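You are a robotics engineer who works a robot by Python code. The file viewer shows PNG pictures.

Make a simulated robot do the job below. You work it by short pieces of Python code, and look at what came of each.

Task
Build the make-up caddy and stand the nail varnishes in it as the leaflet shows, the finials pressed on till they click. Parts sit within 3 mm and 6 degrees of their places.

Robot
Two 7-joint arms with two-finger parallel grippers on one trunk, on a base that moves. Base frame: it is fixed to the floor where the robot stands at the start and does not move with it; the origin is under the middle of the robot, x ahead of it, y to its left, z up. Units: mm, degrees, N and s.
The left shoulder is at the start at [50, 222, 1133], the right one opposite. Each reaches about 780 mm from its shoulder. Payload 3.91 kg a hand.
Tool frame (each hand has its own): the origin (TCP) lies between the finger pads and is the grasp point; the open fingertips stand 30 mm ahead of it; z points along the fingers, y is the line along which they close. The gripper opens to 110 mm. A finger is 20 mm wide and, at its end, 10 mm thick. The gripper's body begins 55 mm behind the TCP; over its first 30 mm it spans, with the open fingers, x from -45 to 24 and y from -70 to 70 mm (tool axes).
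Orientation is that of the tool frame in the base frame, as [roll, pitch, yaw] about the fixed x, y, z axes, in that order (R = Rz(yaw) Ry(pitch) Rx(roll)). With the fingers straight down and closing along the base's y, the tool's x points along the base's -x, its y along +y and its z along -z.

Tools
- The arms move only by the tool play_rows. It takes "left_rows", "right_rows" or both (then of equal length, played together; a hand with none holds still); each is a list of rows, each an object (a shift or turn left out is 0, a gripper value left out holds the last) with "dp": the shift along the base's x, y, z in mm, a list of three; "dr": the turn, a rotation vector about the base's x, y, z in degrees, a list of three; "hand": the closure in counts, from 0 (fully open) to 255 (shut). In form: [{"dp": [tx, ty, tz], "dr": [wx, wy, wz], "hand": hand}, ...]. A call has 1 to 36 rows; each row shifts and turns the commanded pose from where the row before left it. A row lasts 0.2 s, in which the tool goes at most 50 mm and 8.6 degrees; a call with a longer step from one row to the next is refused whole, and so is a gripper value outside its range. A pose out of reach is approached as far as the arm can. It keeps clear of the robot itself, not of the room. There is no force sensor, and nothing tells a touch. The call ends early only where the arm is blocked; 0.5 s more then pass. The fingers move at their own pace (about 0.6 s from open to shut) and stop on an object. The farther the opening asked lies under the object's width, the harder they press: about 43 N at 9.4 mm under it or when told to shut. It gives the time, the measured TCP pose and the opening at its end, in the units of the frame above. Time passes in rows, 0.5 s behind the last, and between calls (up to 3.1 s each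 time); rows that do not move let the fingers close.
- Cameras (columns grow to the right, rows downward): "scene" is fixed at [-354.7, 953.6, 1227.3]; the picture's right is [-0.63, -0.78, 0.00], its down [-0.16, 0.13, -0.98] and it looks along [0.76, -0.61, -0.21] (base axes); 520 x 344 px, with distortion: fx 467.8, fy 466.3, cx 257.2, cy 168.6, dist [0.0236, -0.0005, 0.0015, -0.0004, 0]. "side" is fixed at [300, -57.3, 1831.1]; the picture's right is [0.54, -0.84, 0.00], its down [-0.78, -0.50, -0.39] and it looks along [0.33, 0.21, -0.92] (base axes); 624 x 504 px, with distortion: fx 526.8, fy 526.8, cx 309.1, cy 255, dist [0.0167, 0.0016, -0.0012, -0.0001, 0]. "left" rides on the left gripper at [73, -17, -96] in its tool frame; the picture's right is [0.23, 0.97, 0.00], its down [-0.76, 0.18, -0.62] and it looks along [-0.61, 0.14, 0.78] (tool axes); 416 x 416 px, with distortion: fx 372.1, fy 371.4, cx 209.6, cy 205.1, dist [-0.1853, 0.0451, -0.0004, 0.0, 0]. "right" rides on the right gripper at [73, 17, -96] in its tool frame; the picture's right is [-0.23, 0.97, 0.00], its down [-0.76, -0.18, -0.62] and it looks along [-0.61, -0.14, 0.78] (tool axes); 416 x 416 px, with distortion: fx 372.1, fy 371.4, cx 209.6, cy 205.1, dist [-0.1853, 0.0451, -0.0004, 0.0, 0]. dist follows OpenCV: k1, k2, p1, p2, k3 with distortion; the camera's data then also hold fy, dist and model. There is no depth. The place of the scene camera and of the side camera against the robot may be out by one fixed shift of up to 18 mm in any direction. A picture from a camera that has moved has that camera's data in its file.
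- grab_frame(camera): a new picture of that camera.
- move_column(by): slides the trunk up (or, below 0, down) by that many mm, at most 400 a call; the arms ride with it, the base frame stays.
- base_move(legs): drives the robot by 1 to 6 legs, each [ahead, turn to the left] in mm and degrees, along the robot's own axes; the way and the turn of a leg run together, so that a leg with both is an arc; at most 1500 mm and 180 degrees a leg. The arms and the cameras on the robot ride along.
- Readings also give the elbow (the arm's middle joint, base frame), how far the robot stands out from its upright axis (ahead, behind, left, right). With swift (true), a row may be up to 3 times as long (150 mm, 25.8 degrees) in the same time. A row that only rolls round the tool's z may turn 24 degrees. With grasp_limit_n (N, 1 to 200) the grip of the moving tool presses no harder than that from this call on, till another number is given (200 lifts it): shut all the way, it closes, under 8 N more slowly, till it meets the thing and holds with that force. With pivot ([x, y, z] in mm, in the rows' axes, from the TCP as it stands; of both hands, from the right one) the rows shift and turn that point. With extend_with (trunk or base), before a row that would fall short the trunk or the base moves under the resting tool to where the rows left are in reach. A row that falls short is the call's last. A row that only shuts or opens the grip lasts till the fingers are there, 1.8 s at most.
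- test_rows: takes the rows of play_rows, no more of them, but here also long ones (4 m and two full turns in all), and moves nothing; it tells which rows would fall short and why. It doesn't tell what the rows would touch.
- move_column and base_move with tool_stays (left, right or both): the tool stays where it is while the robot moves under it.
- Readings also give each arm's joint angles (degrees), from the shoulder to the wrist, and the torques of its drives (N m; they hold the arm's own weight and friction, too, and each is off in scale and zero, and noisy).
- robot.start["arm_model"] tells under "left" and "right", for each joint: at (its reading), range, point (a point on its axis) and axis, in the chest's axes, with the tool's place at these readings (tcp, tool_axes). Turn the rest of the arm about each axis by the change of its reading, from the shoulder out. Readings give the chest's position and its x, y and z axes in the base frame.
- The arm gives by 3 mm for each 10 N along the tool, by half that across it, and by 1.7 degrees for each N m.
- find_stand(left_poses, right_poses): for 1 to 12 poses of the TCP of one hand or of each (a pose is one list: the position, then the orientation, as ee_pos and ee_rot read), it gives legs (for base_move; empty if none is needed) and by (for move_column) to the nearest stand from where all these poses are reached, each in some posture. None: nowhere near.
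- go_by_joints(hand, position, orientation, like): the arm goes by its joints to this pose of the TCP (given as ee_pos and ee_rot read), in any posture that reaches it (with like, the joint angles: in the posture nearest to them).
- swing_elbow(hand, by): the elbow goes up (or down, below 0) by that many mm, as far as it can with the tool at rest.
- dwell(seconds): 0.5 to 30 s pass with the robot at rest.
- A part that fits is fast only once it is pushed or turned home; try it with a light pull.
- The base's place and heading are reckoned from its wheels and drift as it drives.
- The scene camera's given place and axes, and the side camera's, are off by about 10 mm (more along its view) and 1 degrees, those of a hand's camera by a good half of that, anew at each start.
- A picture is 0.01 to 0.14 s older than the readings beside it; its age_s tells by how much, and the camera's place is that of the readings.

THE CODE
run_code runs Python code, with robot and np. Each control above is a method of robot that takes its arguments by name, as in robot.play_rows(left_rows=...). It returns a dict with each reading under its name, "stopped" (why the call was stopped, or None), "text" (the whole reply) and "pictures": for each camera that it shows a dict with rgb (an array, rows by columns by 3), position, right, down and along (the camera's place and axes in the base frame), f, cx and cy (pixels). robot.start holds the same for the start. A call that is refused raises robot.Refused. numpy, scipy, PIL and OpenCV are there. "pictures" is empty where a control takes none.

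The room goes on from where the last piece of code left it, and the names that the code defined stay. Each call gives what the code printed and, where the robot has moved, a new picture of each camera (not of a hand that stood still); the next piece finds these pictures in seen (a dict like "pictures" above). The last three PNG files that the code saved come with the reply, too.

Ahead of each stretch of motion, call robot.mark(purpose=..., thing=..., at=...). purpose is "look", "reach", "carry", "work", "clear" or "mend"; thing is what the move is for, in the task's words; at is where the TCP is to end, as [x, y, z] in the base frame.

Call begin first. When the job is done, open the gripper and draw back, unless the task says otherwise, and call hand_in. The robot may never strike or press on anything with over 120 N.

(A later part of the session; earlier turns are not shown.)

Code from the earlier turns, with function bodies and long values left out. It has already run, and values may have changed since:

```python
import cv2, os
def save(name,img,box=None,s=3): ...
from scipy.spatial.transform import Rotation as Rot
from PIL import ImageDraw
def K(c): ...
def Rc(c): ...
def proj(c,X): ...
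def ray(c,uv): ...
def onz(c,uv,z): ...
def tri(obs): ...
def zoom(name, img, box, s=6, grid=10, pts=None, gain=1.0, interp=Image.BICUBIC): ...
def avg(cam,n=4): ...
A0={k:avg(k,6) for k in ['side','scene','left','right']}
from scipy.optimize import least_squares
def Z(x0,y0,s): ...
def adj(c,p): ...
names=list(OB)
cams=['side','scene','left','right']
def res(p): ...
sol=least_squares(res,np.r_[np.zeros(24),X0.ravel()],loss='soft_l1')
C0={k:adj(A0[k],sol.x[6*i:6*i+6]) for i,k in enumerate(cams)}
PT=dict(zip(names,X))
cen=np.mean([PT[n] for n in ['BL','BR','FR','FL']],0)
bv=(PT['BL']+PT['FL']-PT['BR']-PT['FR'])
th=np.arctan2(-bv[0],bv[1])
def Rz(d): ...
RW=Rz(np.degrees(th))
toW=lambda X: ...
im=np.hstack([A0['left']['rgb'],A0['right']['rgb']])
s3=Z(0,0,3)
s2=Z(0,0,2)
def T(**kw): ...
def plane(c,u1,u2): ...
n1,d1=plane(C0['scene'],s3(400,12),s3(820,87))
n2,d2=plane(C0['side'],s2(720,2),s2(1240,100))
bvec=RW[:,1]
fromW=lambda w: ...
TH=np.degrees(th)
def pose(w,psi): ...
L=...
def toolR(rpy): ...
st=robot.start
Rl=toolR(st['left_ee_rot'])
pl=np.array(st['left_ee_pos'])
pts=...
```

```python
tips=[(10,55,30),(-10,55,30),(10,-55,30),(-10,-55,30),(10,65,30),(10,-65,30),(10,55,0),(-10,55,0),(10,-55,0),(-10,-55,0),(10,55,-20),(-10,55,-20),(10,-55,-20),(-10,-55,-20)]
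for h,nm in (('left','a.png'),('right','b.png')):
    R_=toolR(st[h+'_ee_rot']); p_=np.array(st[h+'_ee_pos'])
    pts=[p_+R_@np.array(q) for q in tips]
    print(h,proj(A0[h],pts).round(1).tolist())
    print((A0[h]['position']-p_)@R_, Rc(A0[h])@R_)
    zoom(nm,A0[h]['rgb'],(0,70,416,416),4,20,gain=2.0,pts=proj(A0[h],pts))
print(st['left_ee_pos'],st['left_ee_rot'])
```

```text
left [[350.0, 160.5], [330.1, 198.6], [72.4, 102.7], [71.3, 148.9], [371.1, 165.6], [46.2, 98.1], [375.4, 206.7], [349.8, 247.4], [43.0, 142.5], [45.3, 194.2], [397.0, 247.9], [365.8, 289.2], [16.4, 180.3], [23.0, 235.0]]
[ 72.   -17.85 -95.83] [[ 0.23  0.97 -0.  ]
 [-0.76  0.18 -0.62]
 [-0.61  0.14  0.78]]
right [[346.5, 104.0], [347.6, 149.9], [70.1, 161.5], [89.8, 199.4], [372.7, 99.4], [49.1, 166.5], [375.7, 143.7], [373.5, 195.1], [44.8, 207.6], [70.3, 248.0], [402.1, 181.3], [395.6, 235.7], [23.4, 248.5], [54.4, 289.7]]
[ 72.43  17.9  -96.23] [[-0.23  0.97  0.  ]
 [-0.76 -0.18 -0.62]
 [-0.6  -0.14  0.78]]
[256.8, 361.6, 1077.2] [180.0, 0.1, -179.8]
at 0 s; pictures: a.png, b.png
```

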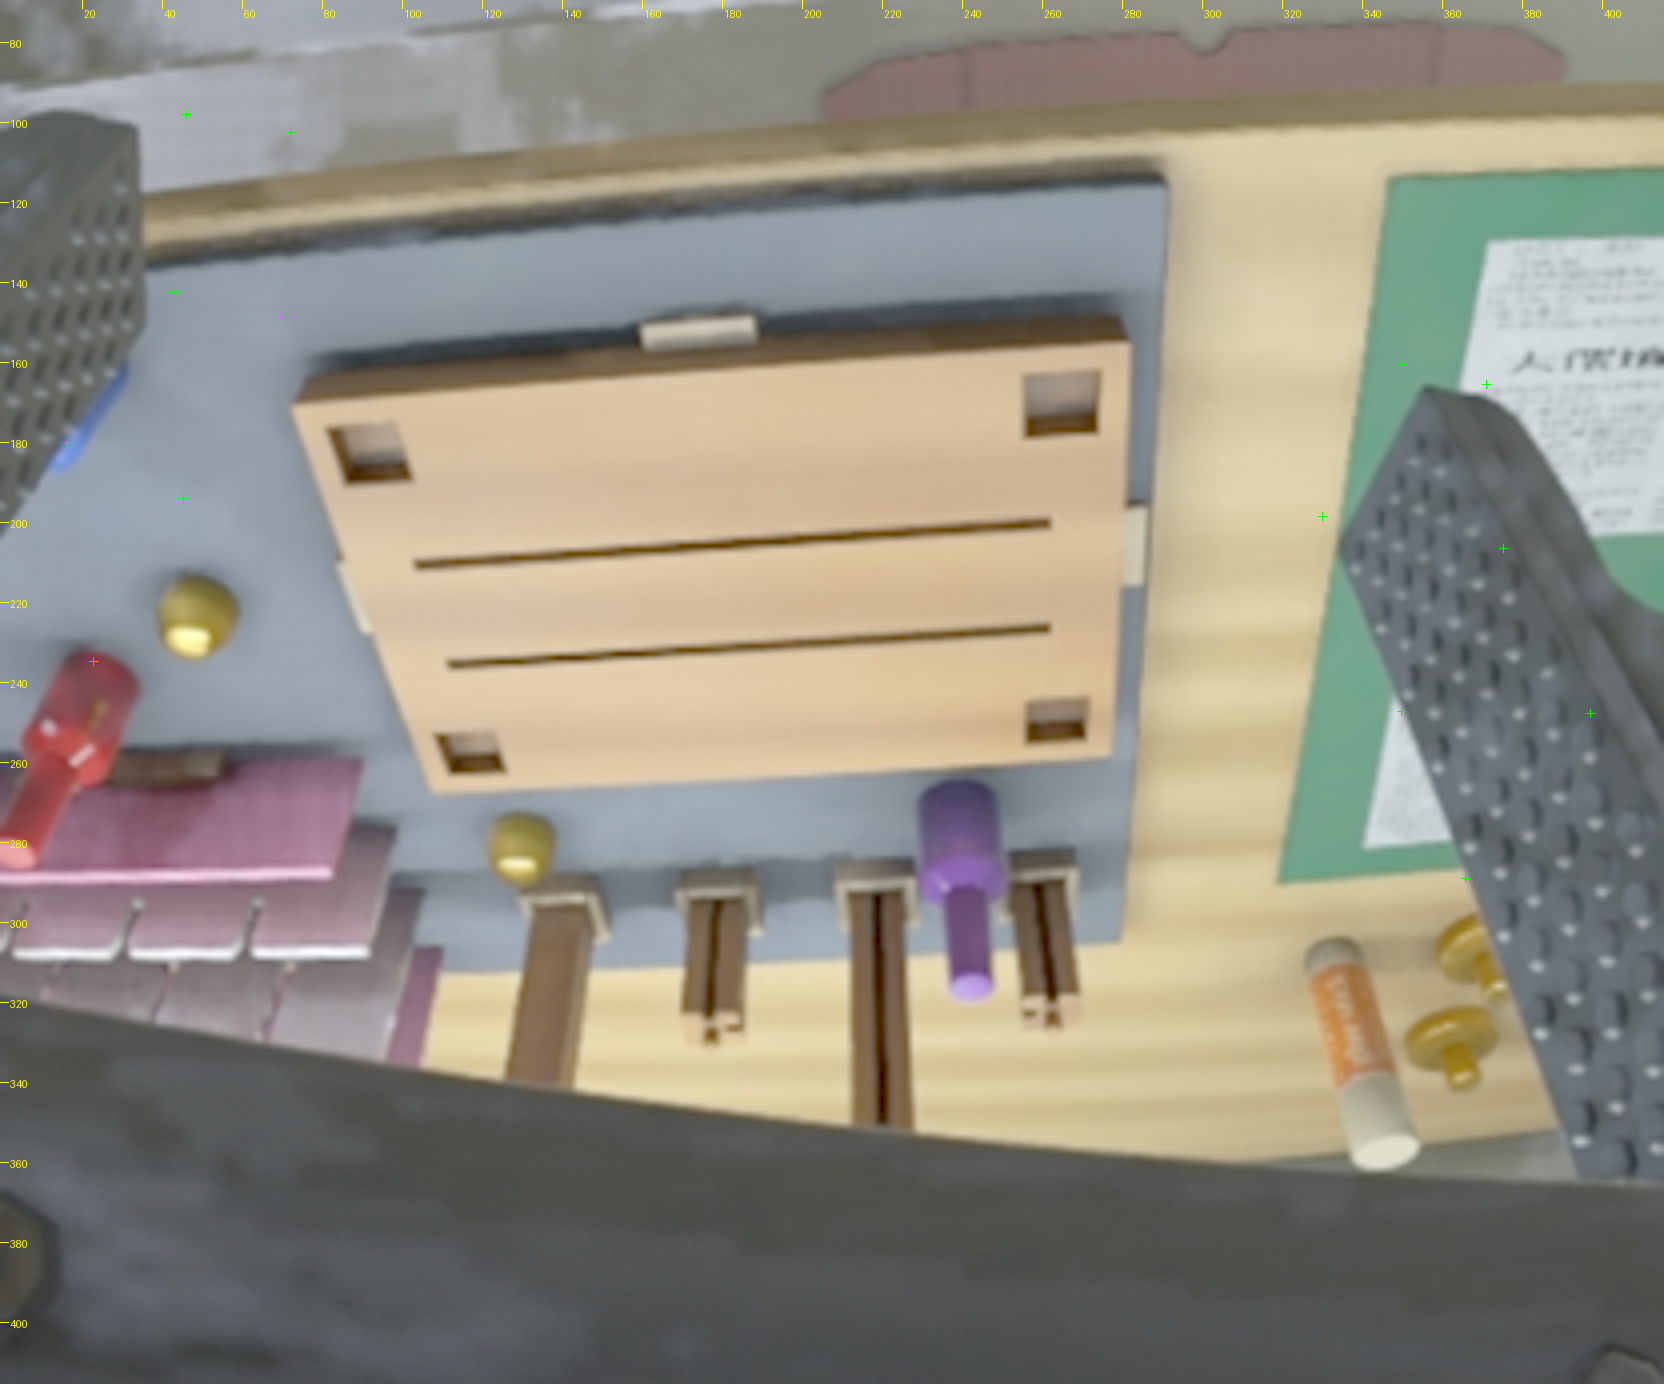

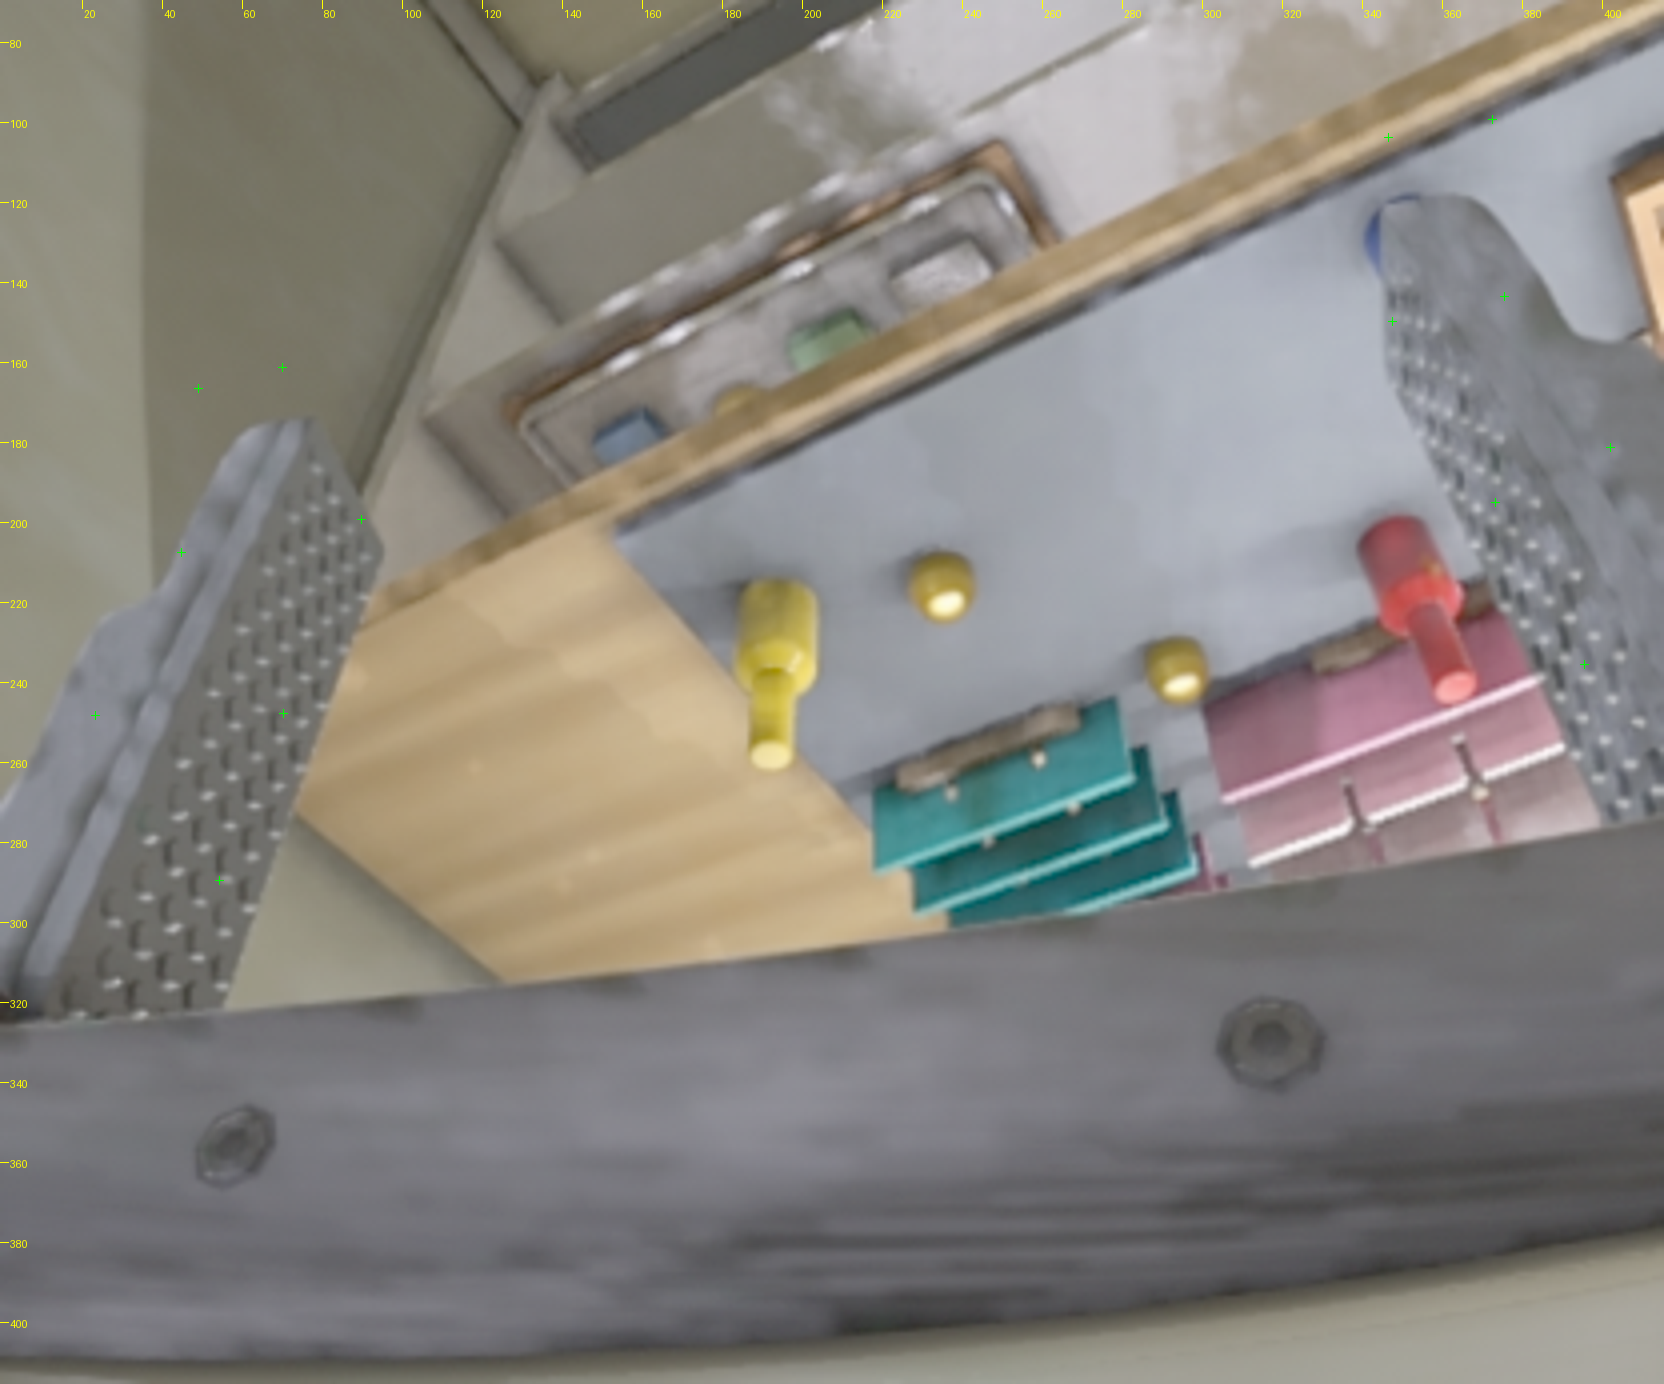

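```python
fz=Z(0,70,4)
Rr=toolR(st['right_ee_rot']); pr=np.array(st['right_ee_pos'])
FIX=[('left',pl+Rl@np.array(q),uv,1.5) for q,uv in [((10,55,30),fz(1427,386)),((-10,55,30),fz(1338,550)),((10,-55,30),fz(137,128)),((-10,-55,30),fz(146,327))]]
FIX+=[('right',pr+Rr@np.array(q),uv,1.5) for q,uv in [((10,55,30),fz(1383,208)),((-10,55,30),fz(1386,378)),((10,-55,30),fz(312,418)),((-10,-55,30),fz(384,550))]]
FIX+=[('scene',pl+Rl@np.array(q),uv,0.7) for q,uv in [((0,60,30),(268,165.8)),((0,-60,30),(314.5,158.2))]]
FIX+=[('side',pl+Rl@np.array(q),uv,0.8) for q,uv in [((-10,-65,30),(100,350.3)),((10,-65,30),(91.2,361.2))]]
def res2(p):
    C={k:adj(A0[k],p[6*i:6*i+6]) for i,k in enumerate(cams)}
    r=[(proj(C[k],x)[0]-uv)/s for k,x,uv,s in FIX]
    return np.r_[res(p),np.ravel(r)]
sol2=least_squares(res2,sol.x,loss='soft_l1')
print(sol2.x[:24].reshape(4,6)); X=sol2.x[24:].reshape(-1,3)
print(sol2.fun[-2*len(FIX):].round(1))
C0={k:adj(A0[k],sol2.x[6*i:6*i+6]) for i,k in enumerate(cams)}
PT=dict(zip(names,X))
cen=np.mean([PT[n] for n in ['BL','BR','FR','FL']],0)
bv=(PT['BL']+PT['FL']-PT['BR']-PT['FR']); th=np.arctan2(-bv[0],bv[1]); TH=np.degrees(th); RW=Rz(TH); print(cen,TH)
for n in names: print(n,toW(PT[n]),end=' | ')
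print('robot',toW([0,0,0]))
print('shelf1 right front',T(scene=s3(1066,818),right=fz(425,418)))
print('table FR corner',T(scene=s3(1118,592),side=s2(1036,848)))
print('leaflet TL',T(scene=s3(535,275),side=s2(745,66)))
print('leaflet BR',T(scene=Z(160,80,9)(1140,706),side=s2(1111,477)))
print('floor corner',toW(onz(C0['right'],(1103/2-416,182/2),0)),toW(onz(C0['side'],s2(866,872),0)))
```

```text
[[-11.9    4.26 -27.06   0.34  -0.07   0.17]
 [-14.17   7.2   -8.69  -0.29   0.23  -0.64]
 [  8.32   6.95 -17.44   0.23   0.44  -0.16]
 [ -7.75   1.27   0.53  -0.44  -0.34   0.14]]
[-0.  -0.9 -0.5  0.6  0.4 -0.7  0.2  1.6  0.  -0.7  0.  -0.1 -0.3 -0.5  0.3  1.4 -0.1 -0.2 -0.4 -0.2  0.5 -0.3 -0.2  0.7]
[474.24 386.43 822.71] 17.685114038970557
BL [ 77.56 113.     0.03] | BR [  77.59 -112.5     0.04] | FR [ -77.59 -112.89   -0.05] | FL [-77.56 112.4   -0.01] | hBL [59.87 94.73 -0.01] | hBR [ 59.41 -94.61  -0.06] | hFR [-59.62 -94.73   0.01] | hFL [-59.56  94.73   0.07] | sBl [20.05 92.57 -0.04] | sBr [ 19.9  -92.29  -0.05] | sFl [-19.66  92.38  -0.07] | sFr [-20.06 -92.41   0.08] | matFL [-113.27  123.86  -17.71] | matBL [203.28 124.75 -17.67] | matFR [-113.67 -471.89  -17.74] | purple [114.81  62.05  60.58] | red [  32.37 -222.37   60.58] | yellow [ -57.38 -435.45   60.89] | blue [ -90.02 -178.36   62.09] | pinkF_l [  76.76 -139.71   33.47] | pinkF_r [  76.91 -318.38   32.32] | whF_l [ 112.11 -136.73   38.97] | whF_r [ 112.52 -321.34   37.74] | whB_l [ 144.1  -136.85   63.16] | whB_r [ 144.54 -320.85   62.51] | pinkB_l [ 188.82 -139.94   82.12] | pinkB_r [ 189.77 -318.36   80.7 ] | t1_l [  53.18 -344.77   26.83] | t1_r [  52.66 -457.91   26.21] | t2_l [  85.3  -344.4    27.21] | t2_r [  85.82 -457.66   25.6 ] | t3_l [ 117.81 -344.46   27.93] | t3_r [ 117.63 -457.63   26.21] | s1_l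 [ 153.52 -346.62   25.61] | s1_r [ 154.45 -455.81   85.84] | s2_r [ 189.85 -456.04   81.48] | f1 [117.18 -92.07  -7.43] | f2 [   1.36 -171.85   -7.4 ] | f3 [  43.87 -316.67   -8.04] | f4 [ -40.15 -375.2    -7.88] | p1 [155.    89.71  44.06] | p2 [155.02  31.47  94.52] | p3 [154.81 -25.6   44.17] | p4 [154.99 -83.87  94.05] | robot [-569.22 -224.1  -822.71]
shelf1 right front (array([ -77.38, -685.57, -309.42]), [array([-0.89, -0.32]), array([-1.  , -0.95])])
table FR corner (array([-122.84, -701.16,  -29.66]), [array([0.16, 0.02]), array([-0.05, -0.31])])
leaflet TL (array([ 365.13, -283.72,  326.02]), [array([0.15, 0.13]), array([-0.1 , -0.37])])
leaflet BR (array([ 214.64, -699.28,   68.96]), [array([-0.1 , -0.04]), array([0.04, 0.2 ])])
floor corner [[ -83.87 -698.42 -822.71]] [[ -85.33 -707.12 -822.71]]
at 0 s; pictures: none, as the robot has not moved
```

```python
def hyp(stand,w,psi):
    a,b,h=stand
    v=Rz(-h)@np.array([w[0]-a,w[1]-b,0]); v[2]=w[2]+cen[2]
    return v,psi-h
def test(stand,seq,dz=0):
    p=np.array(st['right_ee_pos']); y=0; rows=[]
    for w,psi in seq:
        v,yy=hyp(stand,w,psi); v[2]-=dz
        rows.append(dict(dp=list(map(float,v-p)),dr=[0,0,float(yy-y)])); p=v;y=yy
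    try: return robot.test_rows(right_rows=rows)['text']
    except robot.Refused as e: return 'REF '+str(e)
stand=(-473,-109,50)
seqA=[([155,-84,200],90),([155,-84,95],90),([60,95,100],0),([155,31,95],90),([60,-95,100],0),([155,90,45],0),([-60,95,50],90),([155,-25,45],90),([-60,-95,50],0)]
seqB=[([145,-229,200],90),([145,-229,70],90),([20,0,70],90),([118,-400,30],90),([0,47,50],0),([190,-229,90],90),([-60,0,50],90),([190,-400,80],90)]
seqC=[([145,-229,200],0),([190,-400,80],-90),([0,95,90],0),([-90,-178,70],0),([-90,-178,170],0),([-40,-23,70],0),([-57,-435,70],0)]
for s in (seqA,seqB,seqC): print(test(stand,s)); print()
```

```text
right hand would fall short: row 1, 2, 3, 4, 5, 8, 9 (row 1: joint 6, 7 at its end (1 is at the shoulder); short by 122.0 mm and 9.0 degrees; another posture of the arm reaches the last pose; with extend_with the robot looks for a place from which the rows are in reach)

right hand would fall short: row 1, 2, 3, 4, 5, 6, 7, 8 (row 1: joint 7 at its end (1 is at the shoulder); short by 175.0 mm and 11.0 degrees; another posture of the arm reaches the last pose; with extend_with the robot looks for a place from which the rows are in reach)

right hand would fall short: row 4, 5, 6 (row 4: joint 4 at its end (1 is at the shoulder); short by 53.0 mm and 0.0 degrees; another posture of the arm reaches the last pose; with extend_with the robot looks for a place from which the rows are in reach)
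at 0 s; pictures: scene, side
```

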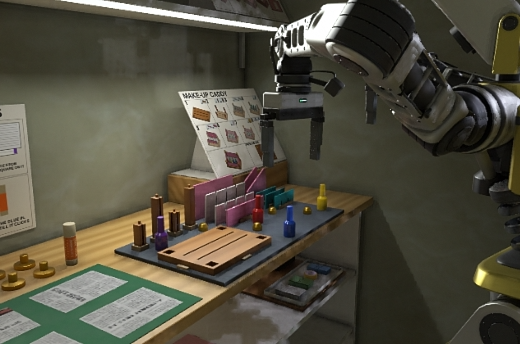

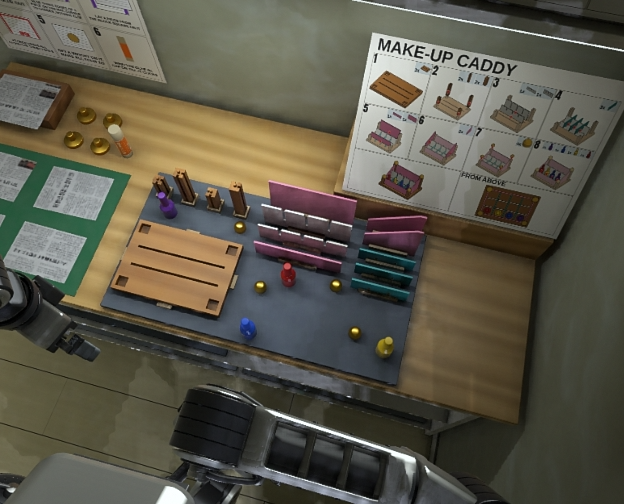

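```python
def standfor(sh,h):
    o=Rz(h)@np.array([50,-222,0]); return (sh[0]-o[0],sh[1]-o[1],h)
seqA=[([100,-84,200],0),([155,-84,95],0),([155,-84,130],0),([60,95,100],-90),([155,31,95],0),([60,-95,100],-90),([155,90,45],-90),([155,90,100],-90),([-60,95,50],0),([155,-25,45],0),([-60,-95,120],-90),([-60,-95,50],-90)]
seqB=[([100,-84,200],0),([145,-229,200],-90),([145,-229,70],-90),([20,0,70],-90),([118,-400,30],-90),([118,-400,160],-90),([0,47,50],0),([190,-229,90],-90),([190,-229,220],-90),([60,0,220],-90),([-60,0,50],-90),([-60,0,120],-90),([190,-410,80],-90),([190,-410,220],-90),([0,95,220],0),([0,-95,220],0),([0,-95,90],0)]
seqC=[([100,-84,200],0),([-40,-375,20],-45),([60,95,140],0),([-60,-95,80],0),([-90,-178,70],0),([-75,-150,140],0),([-40,-23,140],0),([-57,-435,70],-45),([-57,-435,150],-45),([-40,23,150],0)]
for h in (35,50):
  for dz in (0,60):
    stand=standfor((-305,-190),h); print('STAND',np.round(stand),dz)
    for s in (seqA,seqB,seqC): print('  ',test(stand,s,dz))
```

```text
STAND [-473.  -37.   35.] 0
   every row is in reach
   REF row 15 goes too far
   every row is in reach
STAND [-473.  -37.   35.] 60
   every row is in reach
   REF row 15 goes too far
   every row is in reach
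STAND [-507.  -86.   50.] 0
   every row is in reach
   REF row 15 goes too far
   right hand would fall short: row 9, 10 (row 9: joint 2, 7 at its end (1 is at the shoulder); short by 28.0 mm and 0.0 degrees; another posture of the arm reaches the last pose; with extend_with the robot looks for a place from which the rows are in reach)
STAND [-507.  -86.   50.] 60
   every row is in reach
   REF row 15 goes too far
   every row is in reach
at 0 s; pictures: scene, side
```

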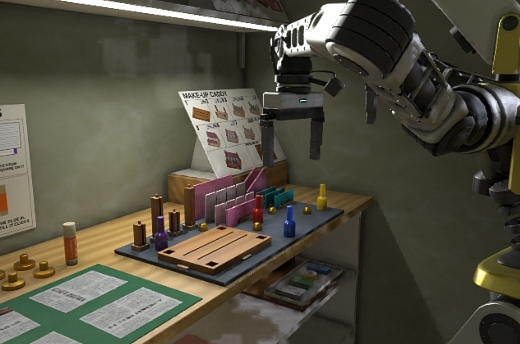

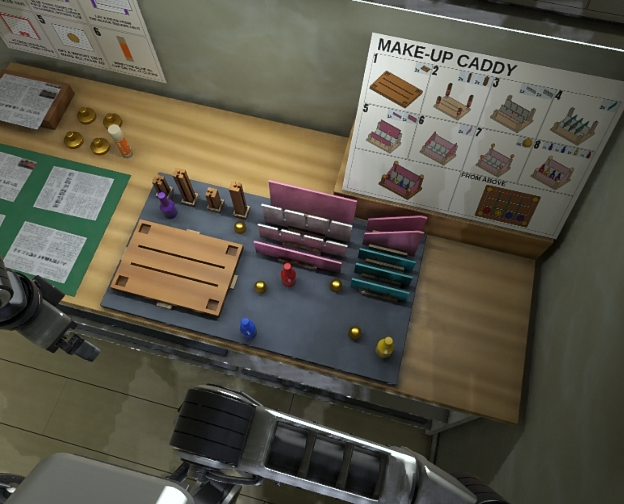

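```python
seqB1=seqB[:12]; seqB2=[([100,-84,200],0)]+seqB[12:]+[([118,-400,30],-90),([0,-47,160],0),([0,-47,40],0)]
for h,sh in ((42,(-305,-190)),(42,(-295,-190))):
  for dz in (0,60):
    stand=standfor(sh,h); print('STAND',np.round(stand),dz)
    for s in (seqA,seqB1,seqB2,seqC): print('  ',test(stand,s,dz))
```

```text
STAND [-491.  -58.   42.] 0
   every row is in reach
   every row is in reach
   every row is in reach
   every row is in reach
STAND [-491.  -58.   42.] 60
   every row is in reach
   every row is in reach
   every row is in reach
   every row is in reach
STAND [-481.  -58.   42.] 0
   every row is in reach
   every row is in reach
   every row is in reach
   right hand would fall short: row 5, 6 (row 5: joint 4 at its end (1 is at the shoulder); short by 17.0 mm and 0.0 degrees; another posture of the arm reaches the last pose; with extend_with the robot looks for a place from which the rows are in reach)
STAND [-481.  -58.   42.] 60
   every row is in reach
   every row is in reach
   every row is in reach
   every row is in reach
at 0 s; pictures: scene, side
```

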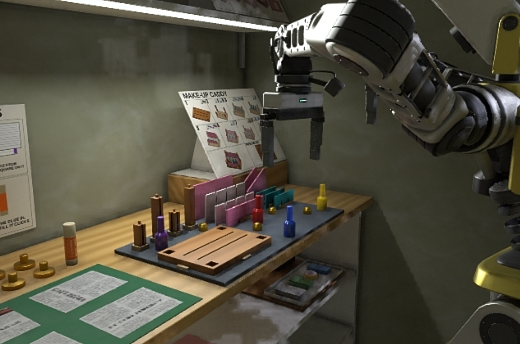

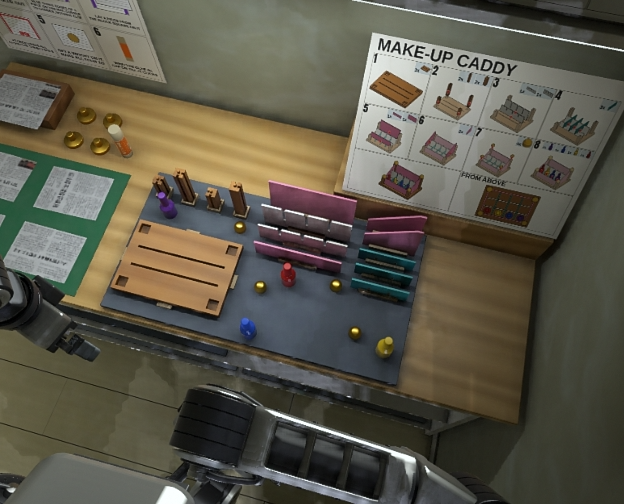

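```python
stand=standfor((-305,-190),42)
goal=fromW([stand[0],stand[1],0])[:2]; now=np.array(st['robot x, y, heading'][:2])
d=goal-now; ang=np.degrees(np.arctan2(d[1],d[0])); print(goal,ang,np.linalg.norm(d),42+TH)
tcp_end=np.r_[goal,0]+Rz(42+TH)@np.array(st['right_ee_pos'])
robot.mark(purpose='reach',thing='tall post',at=[float(x) for x in tcp_end])
r=robot.base_move(legs=[[0,float(ang)]])
print(r['text'])
```

```text
[ 24.49 181.65] 82.3927333156264 186.49161623467197 59.68511403897055
t: 4.0
left_ee_pos: [-333.7, 290.6, 1077.8]
left_ee_rot: [-179.9, 0.2, -95.3]
left_width: 110.0
left_joint angles: [31.2, 118.2, -13.2, 130.3, 121.4, -89.4, 29.3]
left_joint torques: [1.69, 5.1, 4.91, -1.76, -0.01, -0.06, 0.15]
left_elbow: [-483.5, 43.5, 1260.0]
right_ee_pos: [-16.3, 278.6, 1132.3]
right_ee_rot: [180.0, 0.0, -95.5]
right_width: 110.0
right_joint angles: [102.8, 1.8, -63.8, 102.7, -70.3, 112.2, -72.2]
right_joint torques: [10.94, 0.32, 5.14, -1.71, 0.13, -0.01, -0.07]
right_elbow: [247.3, 315.3, 1209.0]
trunk travel left (down, up): [-375.0, 107.0]
robot x, y, heading: [-3.4, -0.6, 84.5]
stands out: [401.0, 293.0, 560.0, 293.0]
chest position: [0.9, -0.0, 1132.4]
chest axes: [[0.0964, 0.9953, -0.0001], [-0.9953, 0.0964, 0.0002], [0.0002, 0.0001, 1.0]]
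at 4 s; pictures: scene, right, left, side
```

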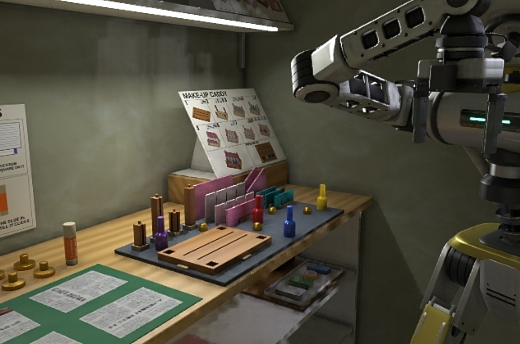

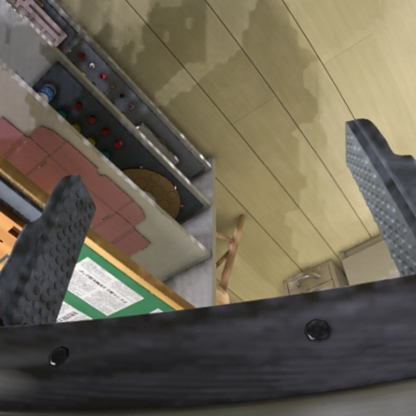

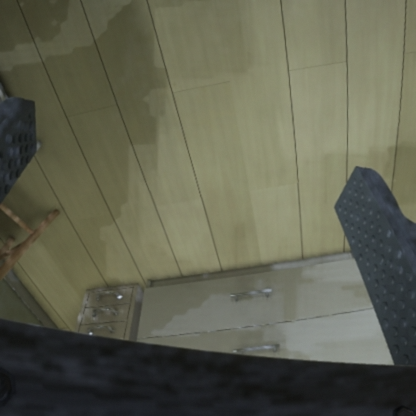

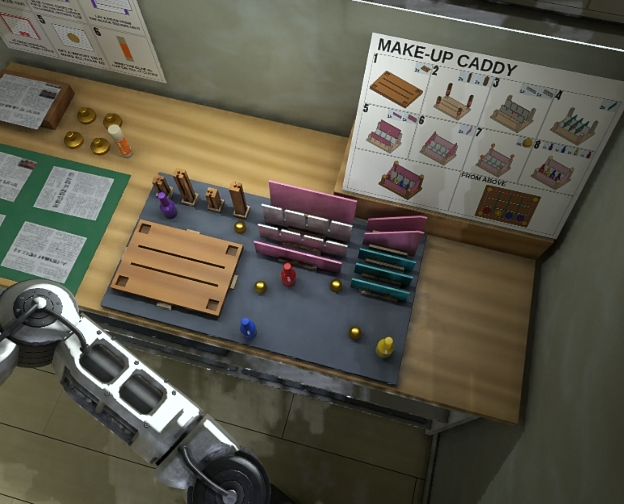

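```python
A1={k:avg(k,4) for k in ['side','scene']}
circ=[[293*np.cos(t),293*np.sin(t),z] for z in (20,250) for t in np.radians(np.arange(-60,61,10))]
zoom('a.png',A1['side']['rgb'],(150,380,450,504),4,20,gain=2.2,pts=proj(C0['side'],circ))
zoom('b.png',A1['scene']['rgb'],(160,80,300,200),9,10,gain=1.5)
```

```text
at 4 s; pictures: a.png, b.png
```

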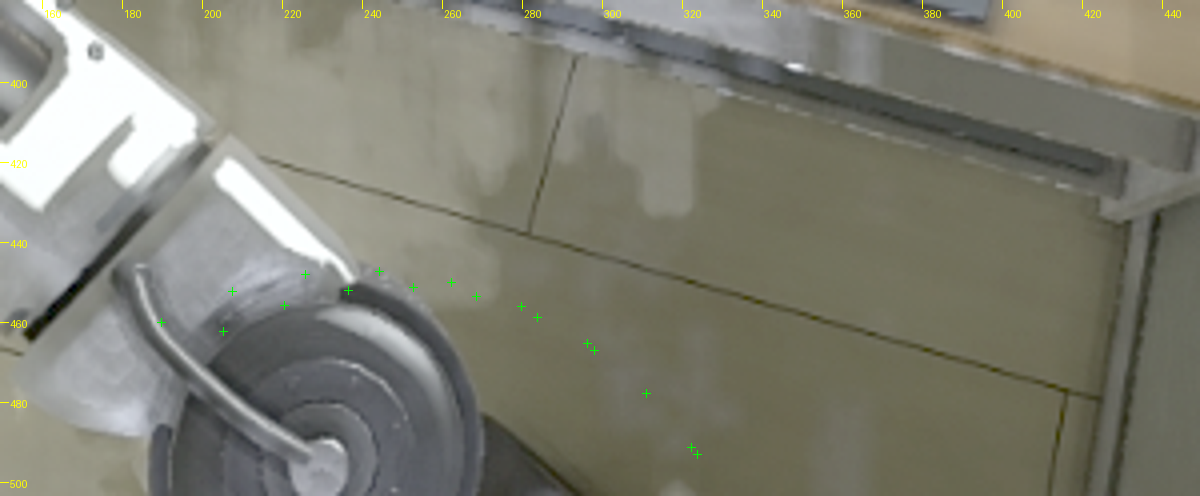

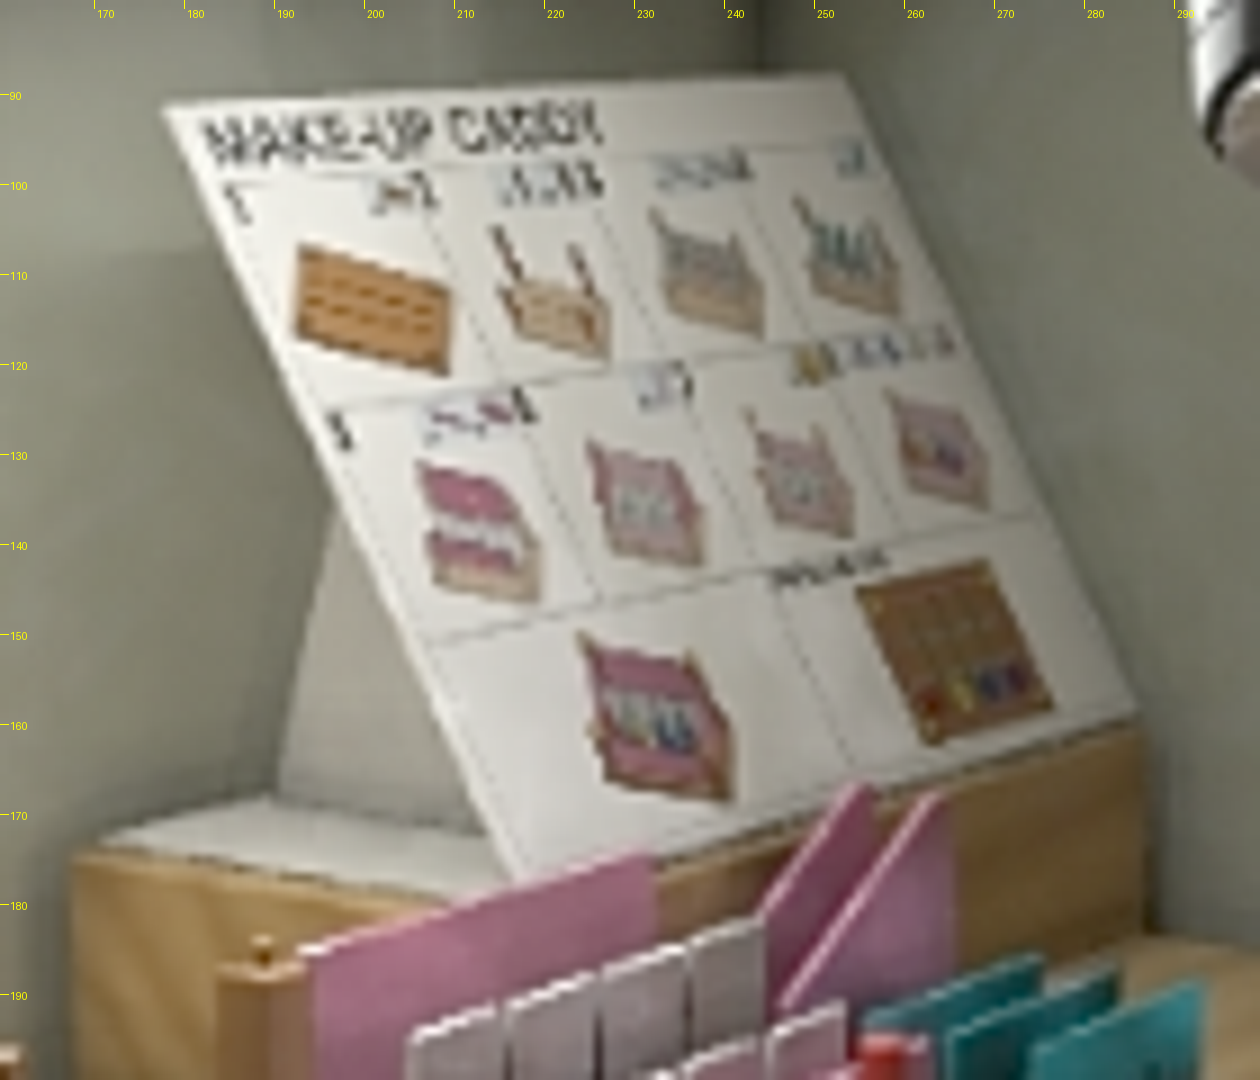

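```python
r=robot.base_move(legs=[[137,0],[48.5,-24.5]])
print(r['text'])
```

```text
t: 6.8
left_ee_pos: [-152.7, 588.7, 1077.8]
left_ee_rot: [-180.0, 0.1, -120.4]
left_width: 110.0
left_joint angles: [31.0, 118.1, -13.1, 130.2, 121.4, -89.4, 29.3]
left_joint torques: [2.02, 5.79, 4.86, -1.99, -0.03, -0.05, 0.15]
left_elbow: [-392.9, 431.5, 1259.1]
right_ee_pos: [131.3, 444.5, 1132.0]
right_ee_rot: [-180.0, 0.0, -120.5]
right_width: 110.0
right_joint angles: [102.7, 1.8, -63.8, 102.7, -70.4, 112.2, -72.3]
right_joint torques: [11.11, -0.01, 5.51, -2.08, 0.19, -0.08, -0.14]
right_elbow: [386.3, 369.3, 1206.5]
trunk travel left (down, up): [-375.0, 107.0]
robot x, y, heading: [30.0, 185.1, 59.4]
stands out: [401.0, 293.0, 560.0, 293.0]
chest position: [28.0, 183.7, 1132.0]
chest axes: [[0.5077, 0.8615, -0.0002], [-0.8615, 0.5077, 0.0002], [0.0002, 0.0001, 1.0]]
at 7 s; pictures: scene, right, left, side
```

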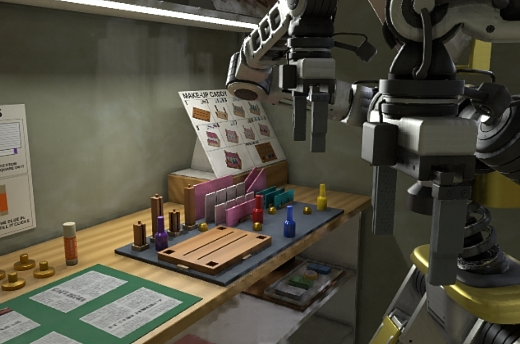

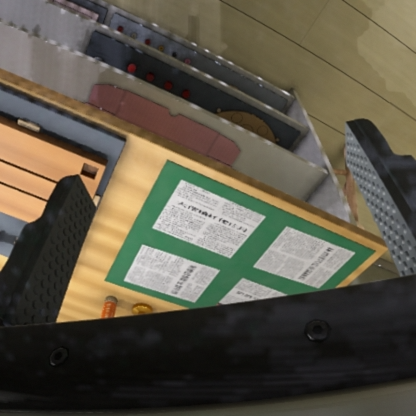

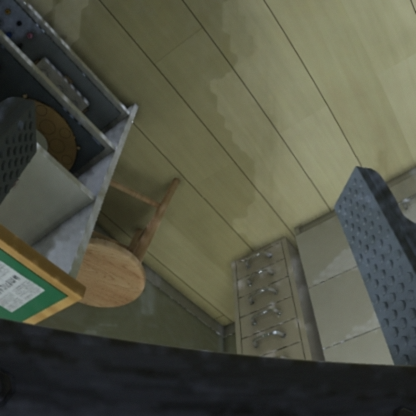

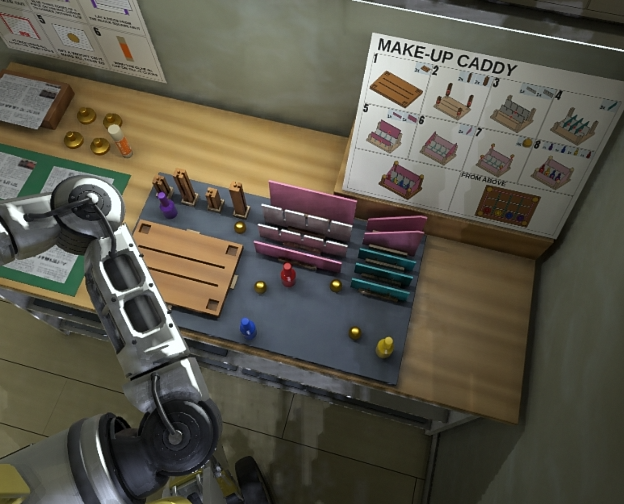

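```python
last=r
VIEWS=[]
def snap(tag,n=3):
    c=avg('right',n)
    v=dict(tag=tag,cam=c,p=np.array(last['right_ee_pos']),R=toolR(last['right_ee_rot']),w=last['right_width'],t=last['t'],cmd=(CMD['p'].copy(),CMD['R'].copy()),q=np.array(last['right_joint angles']),tau=np.array(last['right_joint torques']))
    VIEWS.append(v); return v
CMD=dict(p=np.array(last['right_ee_pos']),R=toolR(last['right_ee_rot']),hand=0)
RDOWN=np.diag([-1.,1,-1])
def Rpsi(psi): return RW@Rz(psi)@RDOWN
def handfor(w): return float(np.clip(255*(1-w/110),0,255))
def show(r):
    p=np.array(r['right_ee_pos']); R=toolR(r['right_ee_rot'])
    e=Rot.from_matrix(R@CMD['R'].T).as_rotvec(degrees=True)
    print('t',r['t'],'stopped',r['stopped'],'W',toW(p),'err(W)',(p-CMD['p'])@RW,'rot err',e@RW,'width',r['right_width'],'chest z',r['chest position'][2])
    print('   q',r['right_joint angles'],'tau',r['right_joint torques'])
def rows_to(way,vmax=45,wmax=8.0,ease=True):
    # way: list of (p_base,R_base,hand or None[,step]); straight pieces, split into rows
    rows=[]; p=CMD['p'].copy(); R=CMD['R'].copy(); h=CMD['hand']
    for wp in way:
        p1,R1,h1=wp[:3]; vm=wp[3] if len(wp)>3 else vmax
        dp=np.array(p1)-p; dr=Rot.from_matrix(R1@R.T).as_rotvec(degrees=True)
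        n=max(1,int(np.ceil(max(np.linalg.norm(dp)/vm,np.linalg.norm(dr)/wmax)-1e-9)))
        for i in range(n):
            row=dict(dp=[float(x) for x in dp/n],dr=[float(x) for x in dr/n])
            if h1 is not None: row['hand']=int(round(h1))
            rows.append(row)
        p=np.array(p1,float);R=R1
        if h1 is not None: h=h1
    return rows,p,R,h
def go(way,**kw):
    global last
    extra={k:kw.pop(k) for k in list(kw) if k in('grasp_limit_n',)}
    rows,p,R,h=rows_to(way,**kw)
    last=robot.play_rows(right_rows=rows,**extra)
    CMD.update(p=p,R=R,hand=h); show(last)
    if last['stopped']: print(last['text'])
    return last
def Wp(a,b,z,psi,hand=None,step=None):
    t=(fromW([a,b,z]),Rpsi(psi),hand)
    return t if step is None else t+(step,)
v=snap('stand')
print((v['cam']['position']-v['p'])@v['R'],toW(v['p']))
robot.mark(purpose='reach',thing='tall post',at=[float(x) for x in fromW([155,-84,94])])
go([Wp(-170,70,230,20)]); v=snap('way1')
print((v['cam']['position']-v['p'])@v['R'])
print(last['text'])
```

```text
[ 73.9   17.29 -96.4 ] [-309.09  159.5   309.29]
t 8.4 stopped None W [-168.9    70.82  229.39] err(W) [ 1.1   0.82 -0.61] rot err [0.   0.   0.01] width 110.0 chest z 1131.9
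   q [104.0, 40.0, -81.5, 123.8, -71.3, 98.1, -72.2] tau [10.92, -1.61, 5.49, -2.07, 0.15, 0.03, -0.03]
[ 72.14  18.35 -95.3 ]
t: 8.4
left_ee_pos: [-152.8, 589.0, 1077.7]
left_ee_rot: [-180.0, 0.1, -120.5]
left_width: 110.0
left_joint angles: [31.0, 118.1, -13.1, 130.2, 121.4, -89.5, 29.3]
left_joint torques: [1.74, 5.79, 4.8, -1.71, -0.03, -0.05, 0.16]
left_elbow: [-389.4, 425.5, 1258.8]
right_ee_pos: [291.8, 402.6, 1052.1]
right_ee_rot: [180.0, 0.0, -142.3]
right_width: 110.0
right_joint angles: [104.0, 40.0, -81.5, 123.8, -71.3, 98.1, -72.2]
right_joint torques: [10.92, -1.61, 5.49, -2.07, 0.15, 0.03, -0.03]
right_elbow: [517.4, 224.3, 1194.7]
right joints allow a turn about the tool's z of: [280.0, -100.0]
trunk travel left (down, up): [-375.0, 107.0]
robot x, y, heading: [30.0, 185.3, 59.4]
stands out: [370.0, 293.0, 560.0, 460.0]
chest position: [27.7, 183.9, 1131.9]
chest axes: [[0.5081, 0.8613, 0.0], [-0.8613, 0.5081, -0.0001], [-0.0001, 0.0001, 1.0]]
at 8 s; pictures: scene, right, side
```

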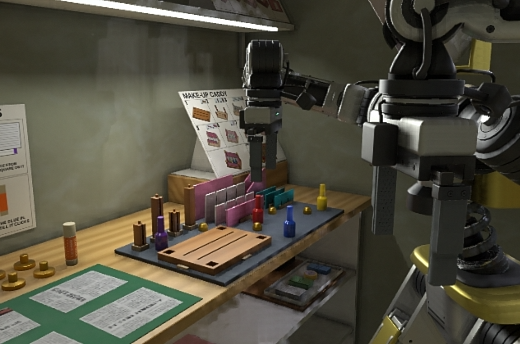

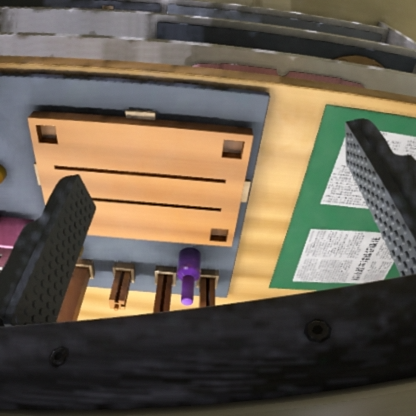

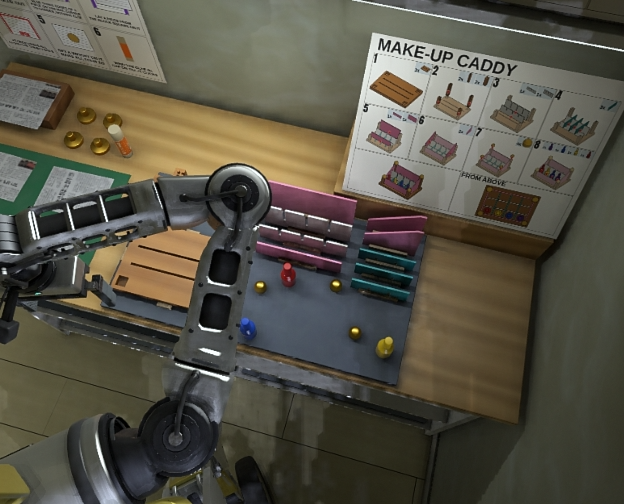

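```python
print(last['pictures']['right']['position'],last['pictures']['right']['along'],last['pictures']['right']['age_s'])
for i in range(3):
    c=robot.grab_frame(camera='right')['pictures']['right']; print(c['position'],np.round(c['along'],4).tolist(),c['age_s'])
print(seen['right']['position'])
for v in VIEWS:
    print((v['cam']['position']-v['p'])@v['R'], np.round(Rc(v['cam'])@v['R'],4).tolist())
print(open('now.json').read()[:1500])
print(os.listdir('pics'))
```

```text
Traceback (most recent call last):
  File "code19", line 2, in <module>
    print(last['pictures']['right']['position'],last['pictures']['right']['along'],last['pictures']['right']['age_s'])
          ~~~~~~~~~~~~~~~~^^^^^^^^^
KeyError: 'right'
at 8 s; pictures: none, as the robot has not moved
```

```python
for i in range(3):
    c=robot.grab_frame(camera='right')['pictures']['right']; print(c['position'],np.round(c['along'],4).tolist(),c['age_s'])
print(seen['right']['position'],np.round(seen['right']['along'],4).tolist())
for v in VIEWS:
    print((v['cam']['position']-v['p'])@v['R'], np.round(Rc(v['cam'])@v['R'],4).tolist())
```

```text
[ 223.5  373.  1147.4] [0.5658, 0.2605, -0.7824] 0.028
[ 223.5  373.  1147.4] [0.5658, 0.2605, -0.7824] 0.028
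[ 223.5  373.  1147.4] [0.5658, 0.2605, -0.7824] 0.028
[ 223.5  373.  1147.4] [0.5658, 0.2605, -0.7824]
[ 73.9   17.29 -96.4 ] [[-0.2281, 0.9736, 0.0004], [-0.7613, -0.1782, -0.6235], [-0.607, -0.1425, 0.7818]]
[ 72.14  18.35 -95.3 ] [[-0.227, 0.9739, -0.0019], [-0.7616, -0.1787, -0.6229], [-0.607, -0.1399, 0.7823]]
at 8 s; pictures: none, as the robot has not moved
```

```python
from scipy.ndimage import map_coordinates, gaussian_filter
INTR={k:A0['right'][k] for k in('f','fy','cx','cy','dist')}
HE=dict(p=(C0['right']['position']-pr)@Rr, R=Rc(C0['right'])@Rr)
print(HE)
def rv(d): return Rot.from_rotvec(np.radians(d)).as_matrix()
def mkcam(p,R,intr=INTR):
    c=dict(intr); c['position']=np.array(p,float); c['right'],c['down'],c['along']=R; return c
def fproj(c,X):
    Y=(X-c['position'])@np.array([c['right'],c['down'],c['along']]).T
    x=Y[:,0]/Y[:,2]; y=Y[:,1]/Y[:,2]
    k1,k2,p1,p2,k3=c['dist']; r2=x*x+y*y; d=1+k1*r2+k2*r2**2
    return np.c_[c['f']*(x*d+2*p1*x*y+p2*(r2+2*x*x))+c['cx'],c['fy']*(y*d+p1*(r2+2*y*y)+2*p2*x*y)+c['cy']]
def toolW(v): return toW(v['p']),RW.T@v['R']
def camof(tp,tR,he=None):
    he=he or HE
    return mkcam(tp+tR@he['p'],he['R']@tR.T)
def rect(a0,a1,b0,b1,z): 
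    P=[(a0,b0,z),(a1,b0,z),(a1,b1,z),(a0,b1,z)]; return [(P[i],P[(i+1)%4]) for i in range(4)]
M=dict(Ha=77.6,Hb=112.7,T=17.7,ha=59.6,hb=94.7,hw=10.5,sa=19.9,sb=92.4,sw=2.0,pw=10.,hS=44.1,hT=94.3)
def base_edges(M):
    E=rect(-M['Ha'],M['Ha'],-M['Hb'],M['Hb'],0)
    for i in(1,-1):
        for j in(1,-1): E+=rect(i*M['ha']-M['hw'],i*M['ha']+M['hw'],j*M['hb']-M['hw'],j*M['hb']+M['hw'],0)
    for i in(1,-1): E+=rect(i*M['sa']-M['sw'],i*M['sa']+M['sw'],-M['sb'],M['sb'],0)
    return np.array(E,float)
def overlay(name,v,cam,E,box=(0,0,416,416),s=3,gain=1.3,pts=None,col=(0,255,0)):
    img=v['cam']['rgb'] if 'cam' in v else v['rgb']
    im=zoom(None,img,box,s,20 if s<6 else 10,gain=gain); d=ImageDraw.Draw(im)
    for e in E:
        X=e[0]+np.linspace(0,1,12)[:,None]*(np.array(e[1])-e[0])
        Y=(X-cam['position'])@np.array([cam['right'],cam['down'],cam['along']]).T
        ok=(Y[:,2]>5)&(np.hypot(Y[:,0],Y[:,1])<1.1*Y[:,2])
        if ok.sum()<2: continue
        uv=(fproj(cam,X[ok])-np.array(box[:2])+.5)*s
        d.line([tuple(q) for q in uv],fill=col,width=1)
    if pts is not None:
        for q in (np.array(pts)-np.array(box[:2])+.5)*s: d.ellipse([q[0]-1.5,q[1]-1.5,q[0]+1.5,q[1]+1.5],fill=(255,0,0))
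    if name: im.save(name)
    return im
v=VIEWS[-1]; overlay('a.png',v,camof(*toolW(v)),base_edges(M),(0,80,300,340),5)
v=VIEWS[0]; overlay('b.png',v,camof(*toolW(v)),base_edges(M),(0,80,200,300),5)
```

```text
{'p': array([ 80.18,  19.17, -96.77]), 'R': array([[-0.22,  0.97,  0.01],
       [-0.76, -0.17, -0.63],
       [-0.61, -0.15,  0.78]])}
at 8 s; pictures: a.png, b.png
```

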